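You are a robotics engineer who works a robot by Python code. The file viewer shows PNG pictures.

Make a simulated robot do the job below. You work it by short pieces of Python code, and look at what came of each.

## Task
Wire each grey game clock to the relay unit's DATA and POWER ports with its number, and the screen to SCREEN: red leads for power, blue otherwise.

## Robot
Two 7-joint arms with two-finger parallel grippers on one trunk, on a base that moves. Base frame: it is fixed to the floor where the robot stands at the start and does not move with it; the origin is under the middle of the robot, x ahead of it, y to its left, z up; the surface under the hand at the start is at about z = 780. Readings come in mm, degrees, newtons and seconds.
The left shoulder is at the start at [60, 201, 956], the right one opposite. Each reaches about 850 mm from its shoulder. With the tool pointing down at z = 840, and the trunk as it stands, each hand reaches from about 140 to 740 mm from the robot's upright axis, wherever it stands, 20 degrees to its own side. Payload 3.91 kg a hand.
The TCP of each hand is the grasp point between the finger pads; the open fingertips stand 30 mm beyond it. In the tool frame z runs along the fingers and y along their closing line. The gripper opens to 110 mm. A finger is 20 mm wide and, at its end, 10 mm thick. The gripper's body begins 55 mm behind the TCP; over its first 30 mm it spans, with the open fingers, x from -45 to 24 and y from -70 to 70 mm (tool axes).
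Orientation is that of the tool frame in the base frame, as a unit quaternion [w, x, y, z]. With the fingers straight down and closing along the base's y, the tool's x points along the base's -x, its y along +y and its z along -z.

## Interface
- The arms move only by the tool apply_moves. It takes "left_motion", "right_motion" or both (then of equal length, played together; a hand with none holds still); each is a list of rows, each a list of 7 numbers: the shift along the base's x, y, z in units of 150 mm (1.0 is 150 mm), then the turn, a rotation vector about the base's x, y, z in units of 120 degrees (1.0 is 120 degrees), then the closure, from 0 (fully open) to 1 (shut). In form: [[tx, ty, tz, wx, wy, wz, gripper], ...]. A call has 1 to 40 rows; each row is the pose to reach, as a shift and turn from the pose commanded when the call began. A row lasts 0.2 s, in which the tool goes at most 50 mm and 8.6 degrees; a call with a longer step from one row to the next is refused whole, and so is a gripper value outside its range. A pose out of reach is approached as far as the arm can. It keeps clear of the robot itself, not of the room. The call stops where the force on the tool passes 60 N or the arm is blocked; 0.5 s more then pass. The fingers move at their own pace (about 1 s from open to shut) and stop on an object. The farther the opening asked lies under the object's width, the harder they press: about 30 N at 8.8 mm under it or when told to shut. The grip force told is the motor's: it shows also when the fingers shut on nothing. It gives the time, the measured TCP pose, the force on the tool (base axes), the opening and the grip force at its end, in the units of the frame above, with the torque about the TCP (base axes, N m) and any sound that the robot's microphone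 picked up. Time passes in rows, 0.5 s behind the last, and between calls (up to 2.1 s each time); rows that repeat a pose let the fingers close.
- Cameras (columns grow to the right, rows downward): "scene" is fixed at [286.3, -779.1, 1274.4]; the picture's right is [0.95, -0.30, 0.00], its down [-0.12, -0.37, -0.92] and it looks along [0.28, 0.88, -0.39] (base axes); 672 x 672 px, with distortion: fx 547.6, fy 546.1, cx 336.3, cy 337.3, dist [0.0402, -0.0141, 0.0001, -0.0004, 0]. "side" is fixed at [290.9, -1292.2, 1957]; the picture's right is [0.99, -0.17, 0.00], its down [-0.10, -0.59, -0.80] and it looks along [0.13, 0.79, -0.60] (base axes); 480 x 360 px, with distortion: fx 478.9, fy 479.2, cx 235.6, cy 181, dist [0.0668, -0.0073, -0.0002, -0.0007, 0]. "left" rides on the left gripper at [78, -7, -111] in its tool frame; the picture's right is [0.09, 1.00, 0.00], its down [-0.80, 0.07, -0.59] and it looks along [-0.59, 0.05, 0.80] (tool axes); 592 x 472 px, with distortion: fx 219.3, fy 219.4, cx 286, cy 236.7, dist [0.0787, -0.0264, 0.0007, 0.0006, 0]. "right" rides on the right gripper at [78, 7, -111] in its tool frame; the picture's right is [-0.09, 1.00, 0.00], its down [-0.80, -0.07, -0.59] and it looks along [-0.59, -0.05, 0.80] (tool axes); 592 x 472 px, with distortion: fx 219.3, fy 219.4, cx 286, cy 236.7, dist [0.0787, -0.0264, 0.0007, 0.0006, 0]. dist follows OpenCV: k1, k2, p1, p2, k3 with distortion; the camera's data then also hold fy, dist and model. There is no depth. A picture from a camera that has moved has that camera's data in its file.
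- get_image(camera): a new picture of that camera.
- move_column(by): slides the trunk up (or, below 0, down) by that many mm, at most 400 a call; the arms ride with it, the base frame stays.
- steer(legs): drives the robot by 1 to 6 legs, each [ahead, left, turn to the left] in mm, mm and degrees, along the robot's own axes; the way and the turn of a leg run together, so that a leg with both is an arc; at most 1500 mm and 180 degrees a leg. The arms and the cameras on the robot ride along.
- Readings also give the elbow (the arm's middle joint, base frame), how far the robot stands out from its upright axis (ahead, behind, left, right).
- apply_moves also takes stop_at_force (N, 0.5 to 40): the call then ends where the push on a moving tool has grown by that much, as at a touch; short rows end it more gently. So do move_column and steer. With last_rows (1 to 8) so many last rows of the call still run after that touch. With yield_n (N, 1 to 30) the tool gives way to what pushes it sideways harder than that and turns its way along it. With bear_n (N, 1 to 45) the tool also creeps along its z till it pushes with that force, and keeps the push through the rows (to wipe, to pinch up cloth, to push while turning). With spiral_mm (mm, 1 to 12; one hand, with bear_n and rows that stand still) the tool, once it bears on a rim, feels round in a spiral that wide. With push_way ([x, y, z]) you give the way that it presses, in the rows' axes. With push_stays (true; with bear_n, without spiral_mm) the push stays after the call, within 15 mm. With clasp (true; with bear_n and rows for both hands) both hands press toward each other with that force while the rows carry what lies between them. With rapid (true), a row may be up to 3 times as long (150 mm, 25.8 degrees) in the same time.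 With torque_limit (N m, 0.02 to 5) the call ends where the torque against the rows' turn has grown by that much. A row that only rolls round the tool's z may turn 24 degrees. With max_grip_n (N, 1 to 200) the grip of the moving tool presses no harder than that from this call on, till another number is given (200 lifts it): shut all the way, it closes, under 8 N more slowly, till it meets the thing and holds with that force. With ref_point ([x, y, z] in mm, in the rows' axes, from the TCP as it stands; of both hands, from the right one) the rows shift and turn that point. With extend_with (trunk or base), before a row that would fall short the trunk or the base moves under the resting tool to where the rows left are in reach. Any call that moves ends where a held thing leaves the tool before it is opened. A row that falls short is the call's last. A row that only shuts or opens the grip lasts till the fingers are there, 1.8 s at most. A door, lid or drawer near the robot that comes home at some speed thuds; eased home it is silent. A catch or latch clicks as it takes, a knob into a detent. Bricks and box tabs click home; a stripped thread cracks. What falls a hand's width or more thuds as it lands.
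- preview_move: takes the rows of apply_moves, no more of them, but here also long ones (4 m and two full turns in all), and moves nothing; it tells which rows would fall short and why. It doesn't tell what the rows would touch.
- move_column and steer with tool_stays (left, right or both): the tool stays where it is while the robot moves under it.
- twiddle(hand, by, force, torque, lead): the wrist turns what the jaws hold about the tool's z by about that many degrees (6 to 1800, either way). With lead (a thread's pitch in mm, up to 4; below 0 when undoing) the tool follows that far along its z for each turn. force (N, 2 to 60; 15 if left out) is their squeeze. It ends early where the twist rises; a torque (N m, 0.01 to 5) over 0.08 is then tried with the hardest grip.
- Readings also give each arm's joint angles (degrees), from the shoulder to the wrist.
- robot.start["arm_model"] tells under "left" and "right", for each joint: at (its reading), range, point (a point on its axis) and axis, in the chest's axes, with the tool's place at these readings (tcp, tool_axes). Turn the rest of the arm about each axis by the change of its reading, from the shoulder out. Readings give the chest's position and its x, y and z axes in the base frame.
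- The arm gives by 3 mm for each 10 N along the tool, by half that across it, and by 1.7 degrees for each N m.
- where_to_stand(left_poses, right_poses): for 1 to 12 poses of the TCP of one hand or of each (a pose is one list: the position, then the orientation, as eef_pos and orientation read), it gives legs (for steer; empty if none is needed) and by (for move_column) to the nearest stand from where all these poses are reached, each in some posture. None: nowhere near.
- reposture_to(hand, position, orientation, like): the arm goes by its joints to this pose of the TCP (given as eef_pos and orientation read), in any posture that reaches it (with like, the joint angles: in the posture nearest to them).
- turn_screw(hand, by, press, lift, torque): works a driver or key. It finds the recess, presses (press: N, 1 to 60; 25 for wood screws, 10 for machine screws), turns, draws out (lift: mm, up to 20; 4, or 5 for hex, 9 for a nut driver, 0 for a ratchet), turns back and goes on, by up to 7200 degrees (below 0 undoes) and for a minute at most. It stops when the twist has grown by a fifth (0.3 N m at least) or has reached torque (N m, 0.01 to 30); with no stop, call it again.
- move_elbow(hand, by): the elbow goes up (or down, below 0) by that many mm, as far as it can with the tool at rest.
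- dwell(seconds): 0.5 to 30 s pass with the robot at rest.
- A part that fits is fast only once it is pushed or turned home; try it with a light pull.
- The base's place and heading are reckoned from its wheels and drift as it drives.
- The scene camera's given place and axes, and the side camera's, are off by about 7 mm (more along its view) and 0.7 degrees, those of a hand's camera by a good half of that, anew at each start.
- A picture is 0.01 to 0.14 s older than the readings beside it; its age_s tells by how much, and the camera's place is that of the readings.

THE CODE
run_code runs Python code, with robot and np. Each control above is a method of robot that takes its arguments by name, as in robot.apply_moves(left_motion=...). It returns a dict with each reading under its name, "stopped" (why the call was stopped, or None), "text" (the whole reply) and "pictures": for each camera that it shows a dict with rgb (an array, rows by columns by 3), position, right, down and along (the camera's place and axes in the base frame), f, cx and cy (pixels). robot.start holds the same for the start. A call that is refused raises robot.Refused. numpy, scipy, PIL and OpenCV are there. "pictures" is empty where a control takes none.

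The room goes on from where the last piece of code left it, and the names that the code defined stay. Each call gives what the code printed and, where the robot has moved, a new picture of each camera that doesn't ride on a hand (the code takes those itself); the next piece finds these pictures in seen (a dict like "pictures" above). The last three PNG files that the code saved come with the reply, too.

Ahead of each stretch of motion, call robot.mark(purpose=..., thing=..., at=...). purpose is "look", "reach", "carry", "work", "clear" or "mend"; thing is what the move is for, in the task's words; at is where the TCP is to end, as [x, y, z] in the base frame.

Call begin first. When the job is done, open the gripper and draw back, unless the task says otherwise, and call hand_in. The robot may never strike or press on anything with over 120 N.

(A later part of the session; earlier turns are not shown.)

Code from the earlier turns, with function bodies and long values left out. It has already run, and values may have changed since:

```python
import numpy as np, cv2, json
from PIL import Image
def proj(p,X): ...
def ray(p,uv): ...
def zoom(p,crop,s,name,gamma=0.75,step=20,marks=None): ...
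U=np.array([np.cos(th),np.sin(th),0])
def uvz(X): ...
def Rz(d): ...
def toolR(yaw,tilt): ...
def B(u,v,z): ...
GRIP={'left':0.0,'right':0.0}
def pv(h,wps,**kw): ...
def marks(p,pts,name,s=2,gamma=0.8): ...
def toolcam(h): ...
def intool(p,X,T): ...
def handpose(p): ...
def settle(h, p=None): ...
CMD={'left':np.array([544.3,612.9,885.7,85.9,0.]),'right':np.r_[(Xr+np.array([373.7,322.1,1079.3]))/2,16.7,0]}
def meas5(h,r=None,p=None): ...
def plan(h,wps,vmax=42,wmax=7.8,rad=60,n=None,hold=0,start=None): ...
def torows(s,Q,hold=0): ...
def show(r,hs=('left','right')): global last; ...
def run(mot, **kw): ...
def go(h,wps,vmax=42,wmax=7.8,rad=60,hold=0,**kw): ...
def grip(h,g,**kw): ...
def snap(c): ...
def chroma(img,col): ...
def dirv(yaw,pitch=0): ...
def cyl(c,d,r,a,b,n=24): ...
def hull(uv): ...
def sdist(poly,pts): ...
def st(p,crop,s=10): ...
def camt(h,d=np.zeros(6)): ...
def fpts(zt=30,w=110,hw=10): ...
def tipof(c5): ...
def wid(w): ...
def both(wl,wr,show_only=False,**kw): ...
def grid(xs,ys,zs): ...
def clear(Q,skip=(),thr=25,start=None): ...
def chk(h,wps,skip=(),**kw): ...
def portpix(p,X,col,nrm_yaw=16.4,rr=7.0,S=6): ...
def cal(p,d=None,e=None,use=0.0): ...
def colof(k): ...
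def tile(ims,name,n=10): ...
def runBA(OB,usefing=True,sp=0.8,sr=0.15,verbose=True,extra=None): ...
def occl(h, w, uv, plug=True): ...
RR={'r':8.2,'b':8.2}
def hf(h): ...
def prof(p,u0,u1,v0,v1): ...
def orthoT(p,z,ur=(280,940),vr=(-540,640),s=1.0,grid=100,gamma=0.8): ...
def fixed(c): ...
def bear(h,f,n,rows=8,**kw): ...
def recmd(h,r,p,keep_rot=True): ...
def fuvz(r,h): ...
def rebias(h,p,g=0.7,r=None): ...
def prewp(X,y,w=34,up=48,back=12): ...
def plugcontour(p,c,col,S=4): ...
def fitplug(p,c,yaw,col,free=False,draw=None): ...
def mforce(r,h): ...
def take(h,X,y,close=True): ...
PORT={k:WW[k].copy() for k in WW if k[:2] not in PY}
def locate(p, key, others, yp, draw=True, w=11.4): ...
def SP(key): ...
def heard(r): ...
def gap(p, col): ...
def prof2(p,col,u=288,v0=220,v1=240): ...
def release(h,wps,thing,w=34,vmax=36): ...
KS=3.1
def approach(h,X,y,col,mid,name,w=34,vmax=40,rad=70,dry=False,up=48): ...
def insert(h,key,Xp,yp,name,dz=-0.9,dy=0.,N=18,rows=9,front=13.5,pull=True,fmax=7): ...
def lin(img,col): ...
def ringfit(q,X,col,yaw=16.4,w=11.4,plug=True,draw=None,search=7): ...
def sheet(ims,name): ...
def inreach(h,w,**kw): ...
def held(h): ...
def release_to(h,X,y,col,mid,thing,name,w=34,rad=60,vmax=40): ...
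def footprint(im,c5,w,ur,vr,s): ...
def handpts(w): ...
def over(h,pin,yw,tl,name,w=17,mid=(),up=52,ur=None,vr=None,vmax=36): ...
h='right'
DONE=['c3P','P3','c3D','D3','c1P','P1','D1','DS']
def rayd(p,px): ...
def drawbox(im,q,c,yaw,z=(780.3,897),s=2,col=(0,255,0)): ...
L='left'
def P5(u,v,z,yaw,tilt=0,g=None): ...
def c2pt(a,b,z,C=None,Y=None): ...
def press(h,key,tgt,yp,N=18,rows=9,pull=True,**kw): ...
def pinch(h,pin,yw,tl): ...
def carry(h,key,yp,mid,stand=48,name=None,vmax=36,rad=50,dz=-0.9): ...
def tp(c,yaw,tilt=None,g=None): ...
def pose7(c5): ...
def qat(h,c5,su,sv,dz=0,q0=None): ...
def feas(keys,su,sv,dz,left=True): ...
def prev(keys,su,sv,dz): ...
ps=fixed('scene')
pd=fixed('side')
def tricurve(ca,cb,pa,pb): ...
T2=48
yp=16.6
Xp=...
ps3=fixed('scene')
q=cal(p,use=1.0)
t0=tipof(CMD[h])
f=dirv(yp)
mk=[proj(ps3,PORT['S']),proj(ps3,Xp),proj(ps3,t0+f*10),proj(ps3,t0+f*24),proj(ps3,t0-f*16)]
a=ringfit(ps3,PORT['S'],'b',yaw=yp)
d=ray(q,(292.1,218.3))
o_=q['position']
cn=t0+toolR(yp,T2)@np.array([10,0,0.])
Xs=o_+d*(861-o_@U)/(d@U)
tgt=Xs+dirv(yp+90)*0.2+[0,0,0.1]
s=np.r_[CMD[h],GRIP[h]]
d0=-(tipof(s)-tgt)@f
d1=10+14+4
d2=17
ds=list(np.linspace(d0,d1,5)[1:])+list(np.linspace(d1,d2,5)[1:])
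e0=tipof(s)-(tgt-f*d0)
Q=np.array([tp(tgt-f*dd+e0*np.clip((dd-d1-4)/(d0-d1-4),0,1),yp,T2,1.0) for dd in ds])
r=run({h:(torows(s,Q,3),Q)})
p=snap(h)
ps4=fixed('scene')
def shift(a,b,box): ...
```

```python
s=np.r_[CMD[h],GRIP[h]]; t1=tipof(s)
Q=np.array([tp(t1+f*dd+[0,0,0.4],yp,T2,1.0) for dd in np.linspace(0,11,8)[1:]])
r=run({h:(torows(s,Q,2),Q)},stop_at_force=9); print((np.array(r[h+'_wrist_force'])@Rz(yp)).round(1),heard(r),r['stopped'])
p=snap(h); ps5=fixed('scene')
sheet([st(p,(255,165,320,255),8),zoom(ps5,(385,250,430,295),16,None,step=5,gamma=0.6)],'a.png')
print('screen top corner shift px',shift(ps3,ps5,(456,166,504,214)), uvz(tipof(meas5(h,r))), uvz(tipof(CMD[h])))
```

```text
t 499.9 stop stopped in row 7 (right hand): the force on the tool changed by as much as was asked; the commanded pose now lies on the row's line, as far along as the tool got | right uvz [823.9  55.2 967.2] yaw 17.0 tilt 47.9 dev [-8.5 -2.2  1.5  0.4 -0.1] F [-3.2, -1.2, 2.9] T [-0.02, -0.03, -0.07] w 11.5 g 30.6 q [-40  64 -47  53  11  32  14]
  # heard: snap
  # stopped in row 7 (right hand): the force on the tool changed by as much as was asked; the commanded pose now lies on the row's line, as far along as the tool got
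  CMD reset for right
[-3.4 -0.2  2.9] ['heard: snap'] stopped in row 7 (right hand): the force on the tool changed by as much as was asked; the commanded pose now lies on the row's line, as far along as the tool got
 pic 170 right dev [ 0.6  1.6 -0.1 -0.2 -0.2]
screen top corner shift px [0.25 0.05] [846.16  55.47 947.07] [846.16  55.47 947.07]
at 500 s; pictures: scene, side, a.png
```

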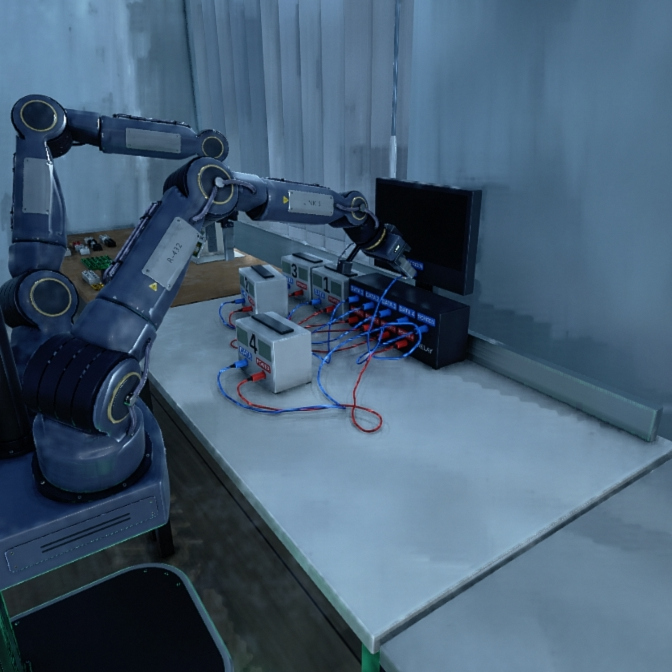

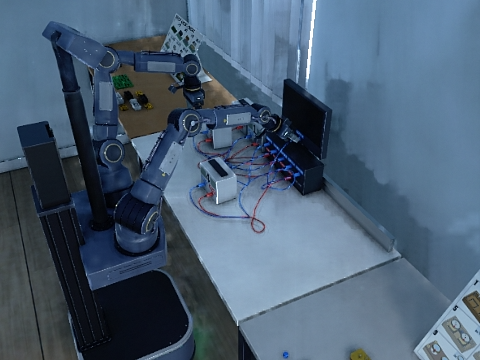

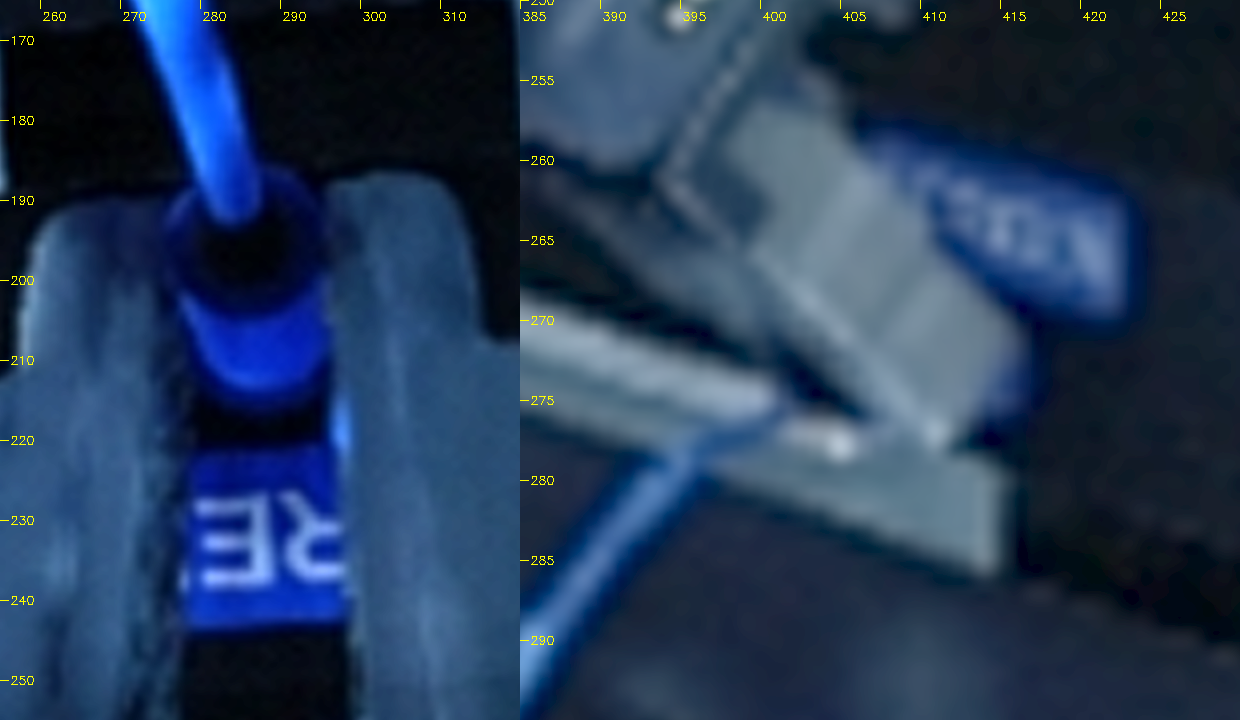

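```python
c=CMD[h]
r=go(h,[list(c[:3]-f*4+[0,0,0.7])+list(c[3:])],vmax=4,hold=3); print('pull',(mforce(r,h)@Rz(yp)).round(1),heard(r))
p2=snap(h); ps6=fixed('scene')
sheet([st(p,(255,165,320,255),8),st(p2,(255,165,320,255),8)],'a.png')
print('screen top corner shift px',shift(ps3,ps6,(456,166,504,214)), uvz(tipof(meas5(h,r))))
```

```text
t 500.9 stop None | right uvz [824.3  55.1 966.1] yaw 17.0 tilt 48.8 dev [ 4.2  1.1 -1.8 -0.   0.9] F [5.5, 2.9, 0.8] T [0.05, -0.07, 0.05] w 11.5 g 29.7 q [-41  63 -47  55  11  30  14]
pull [5.6 1.1 0.2] []
 pic 171 right dev [ 3.9  1.5 -1.7 -0.1  0.8]
screen top corner shift px [ 0.14 -0.08] [846.85  55.36 946.32]
at 501 s; pictures: scene, side, a.png
```

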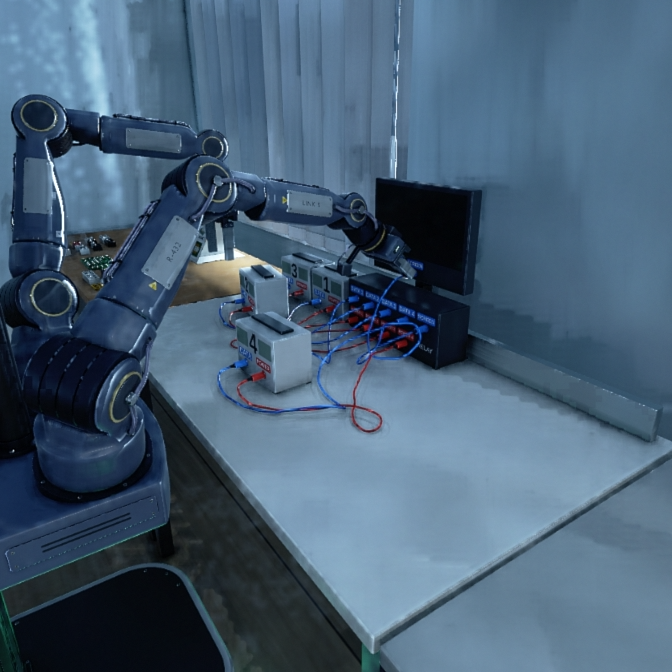

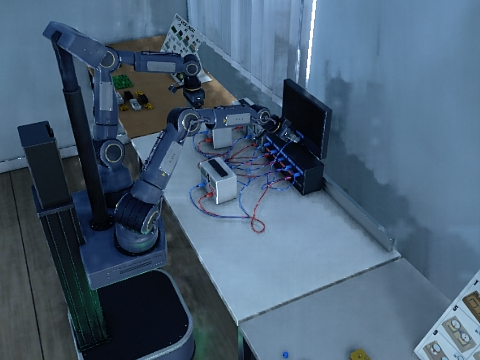

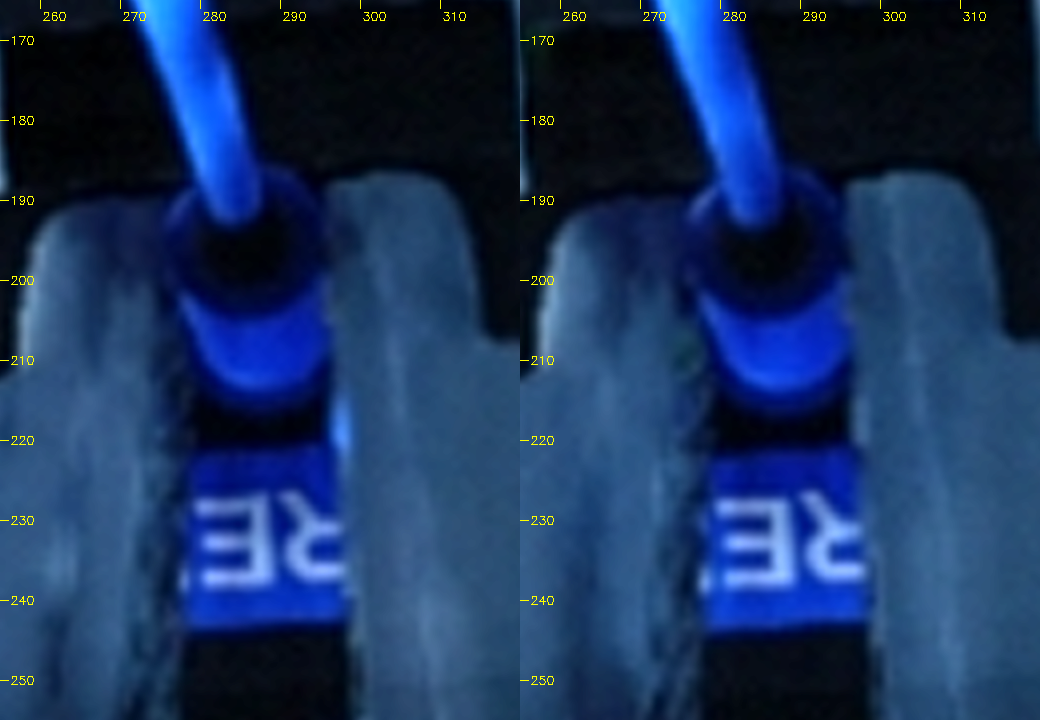

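```python
DONE.append('S')
t0=tipof(CMD[h])
w=[tp(t0-f*35+[0,0,50],yp,T2,wid(40)),tp(B(680,-10,1040),yp,35,wid(80)),tp(B(470,-90,1020),16.4,15,0.0)]
chk(h,w,rad=60,vmax=40); assert inreach(h,w,rad=60,vmax=40)
robot.mark(purpose='clear',thing="blue lead in the screen's port",at=[float(v) for v in w[-1][:3]])
r=grip(h,wid(34)); r=go(h,w,rad=60,vmax=40,hold=1); print(heard(r))
pr=snap(h); pl=snap(L)
Image.fromarray(cv2.resize(zoom(pr,(0,0,592,300),2,None,step=0),(1184,600))[::-1,::-1].copy()).save('a.png')
Image.fromarray(cv2.resize(zoom(pl,(0,0,592,300),2,None,step=0),(1184,600))[::-1,::-1].copy()).save('b.png')
psF=fixed('scene'); zoom(psF,(200,230,490,445),4.2,'c.png')
```

```text
right 12 rows clear: {('finger', 'scr'): (13.5, 0)}
t 502.8 stop None | right uvz [824.3  54.8 966.5] yaw 17.1 tilt 48.7 dev [ 4.3  0.8 -1.4  0.1  0.8] F [-0.1, -0.3, -0.2] T [0.02, -0.02, -0.01] w 33.7 g 0.1 q [-41  64 -47  54  11  30  14]
t 505.9 stop None | right uvz [ 462.9  -91.7 1048. ] yaw 16.2 tilt 15.4 dev [ 1.2 -1.5 -1.  -0.2  0.4] F [-0.2, 0.0, -0.2] T [0.03, 0.0, -0.02] w 107.9 g 0.1 q [-100   -2  -73  105  -28   72   33]
[]
 pic 172 right dev [ 0.  -0.2 -0.8 -0.3  0.4]
 pic 173 left dev [-2.   2.4  1.9  0.2 -0. ]
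at 506 s; pictures: scene, side, a.png, b.png, c.png
```

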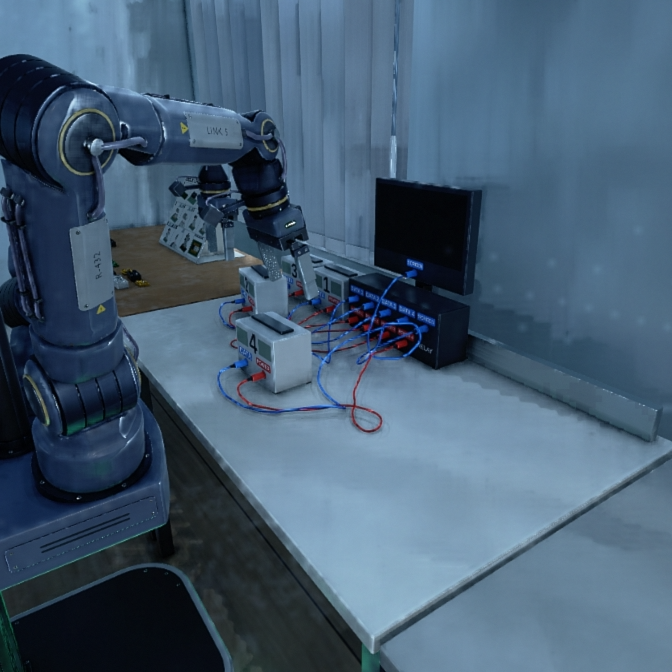

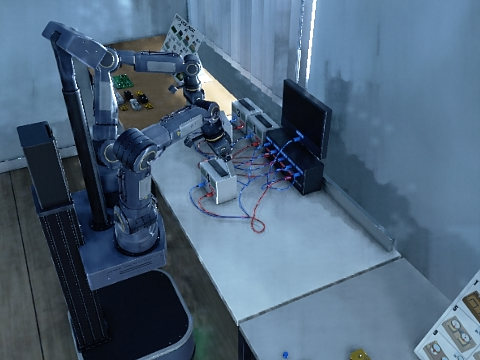

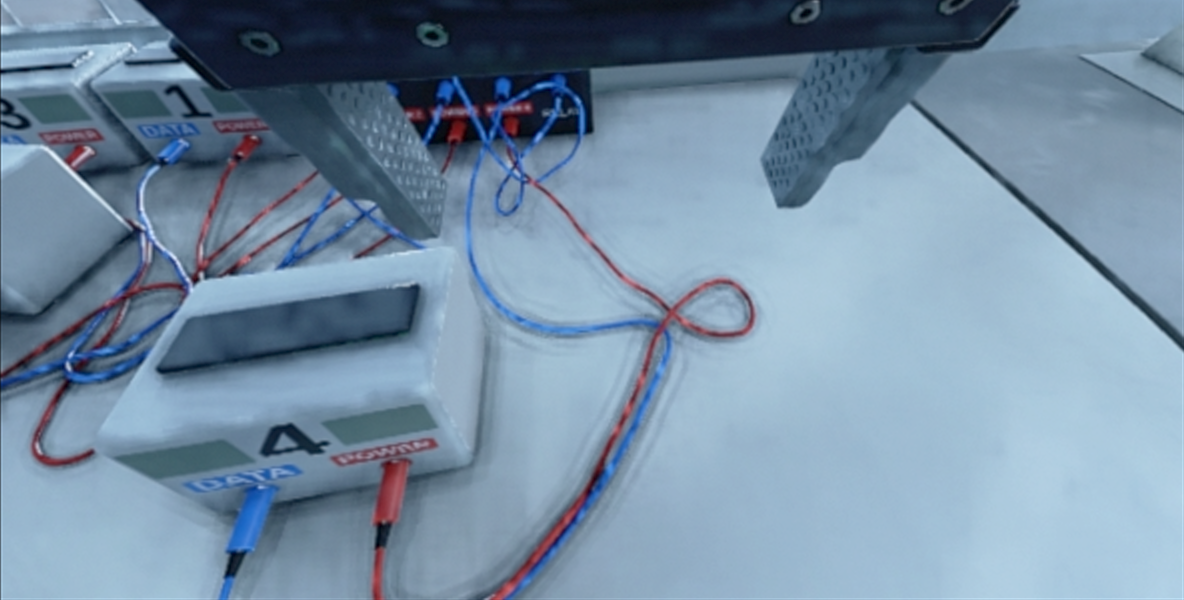

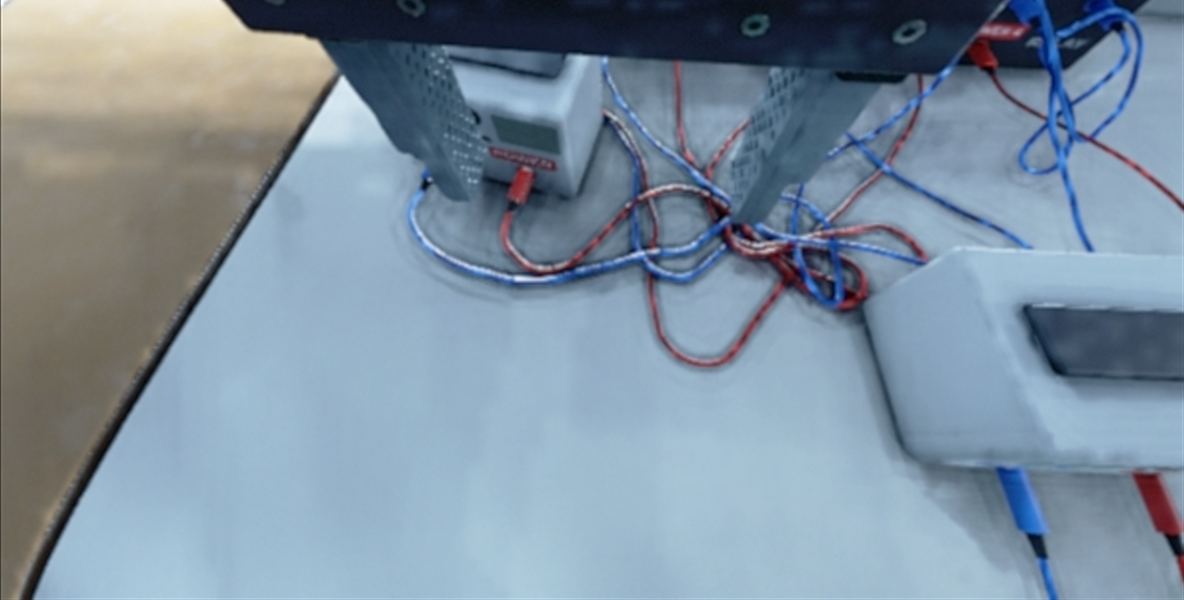

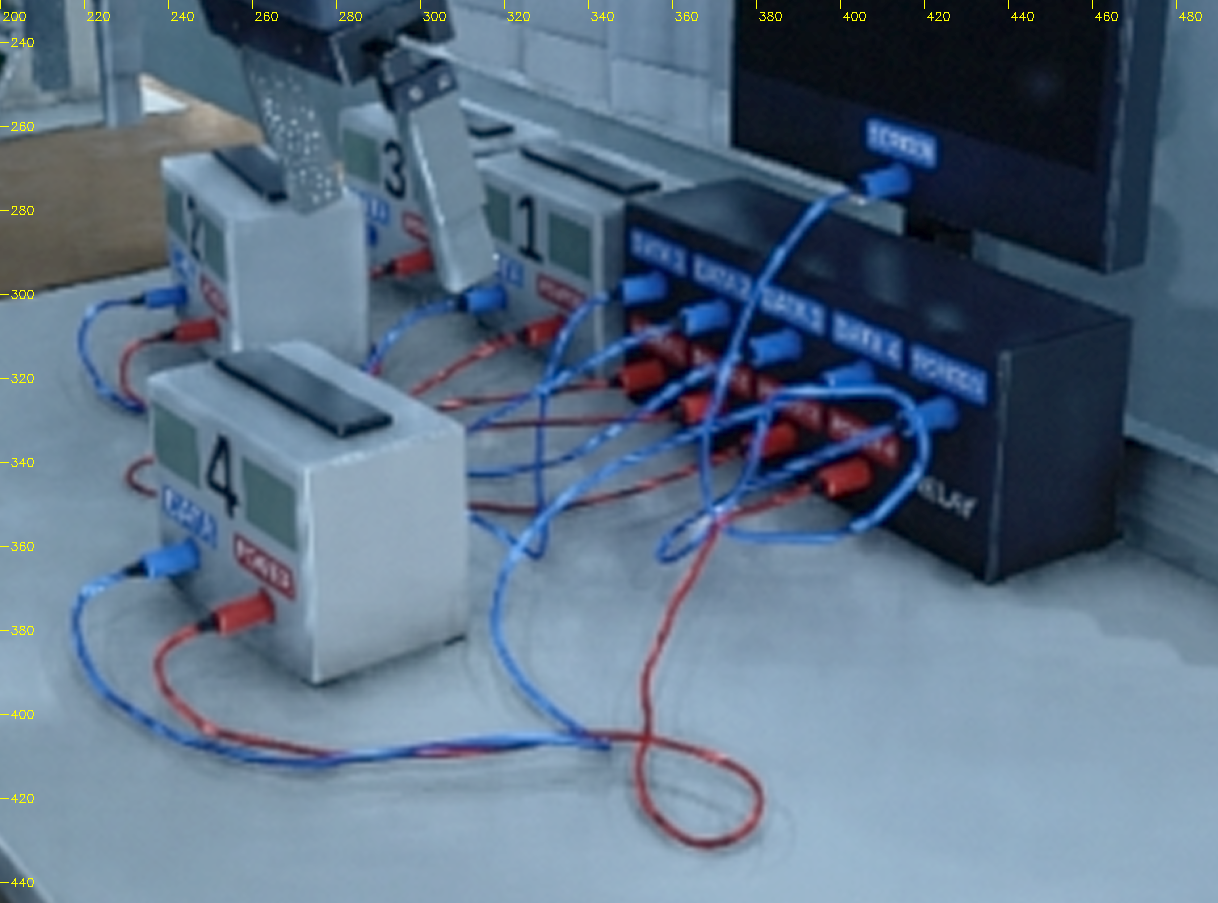

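```python
s0=robot.start['pictures']; pdF=fixed('side')
A=zoom(s0['scene'],(60,160,500,450),2,None,step=0); Bm=zoom(psF,(60,160,500,450),2,None,step=0)
Image.fromarray(np.vstack([A,Bm])).save('a.png')
A=zoom(s0['side'],(170,70,340,240),3.6,None,step=0); Bm=zoom(pdF,(170,70,340,240),3.6,None,step=0)
sheet([A,Bm],'b.png')
sheet([zoom(psF,(270,262,345,322),8,None,step=0),zoom(pr,(430,190,592,290),4,None,step=0)[::-1,::-1].copy()],'c.png')
print(len(set(DONE)),sorted(DONE))
```

```text
18 ['D1', 'D2', 'D3', 'D4', 'DS', 'P1', 'P2', 'P3', 'P4', 'S', 'c1D', 'c1P', 'c2D', 'c2P', 'c3D', 'c3P', 'c4D', 'c4P']
at 506 s; pictures: a.png, b.png, c.png
```

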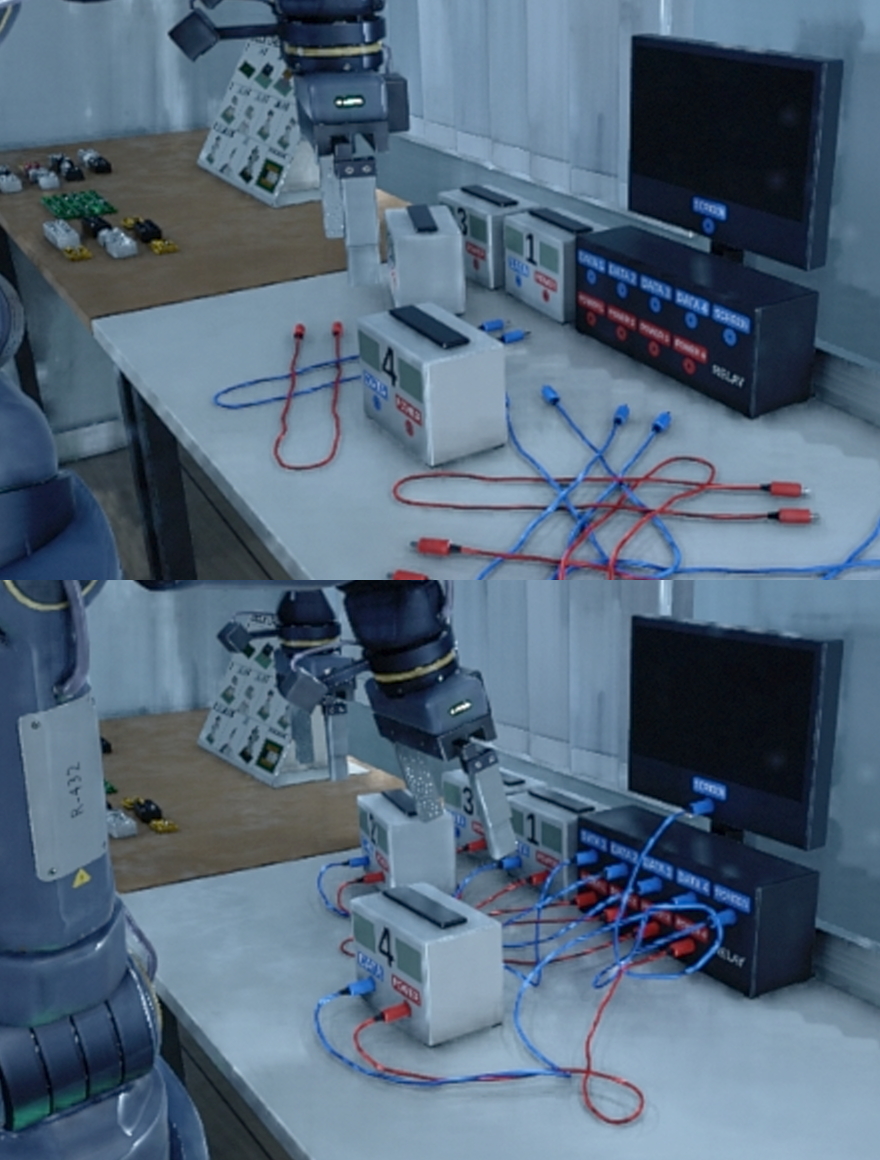

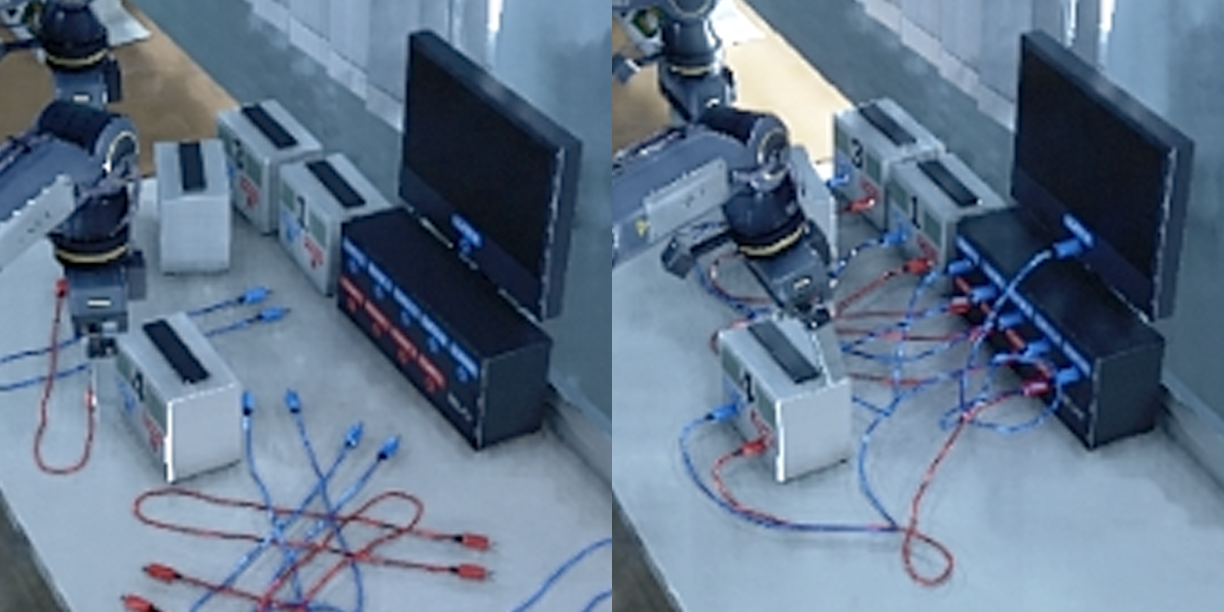

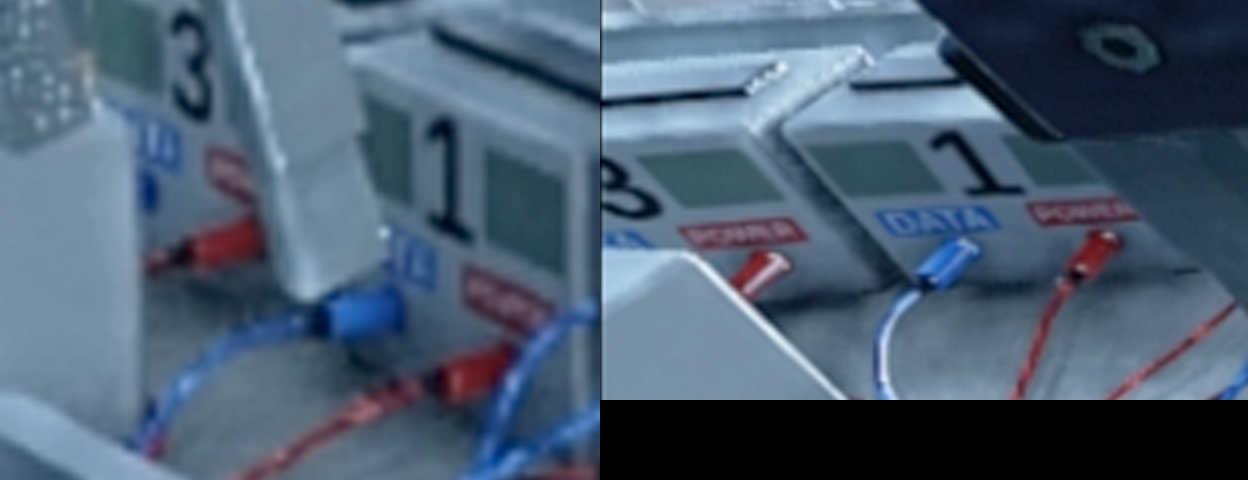

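Request:
hand_in()

```text
Handed in.
```

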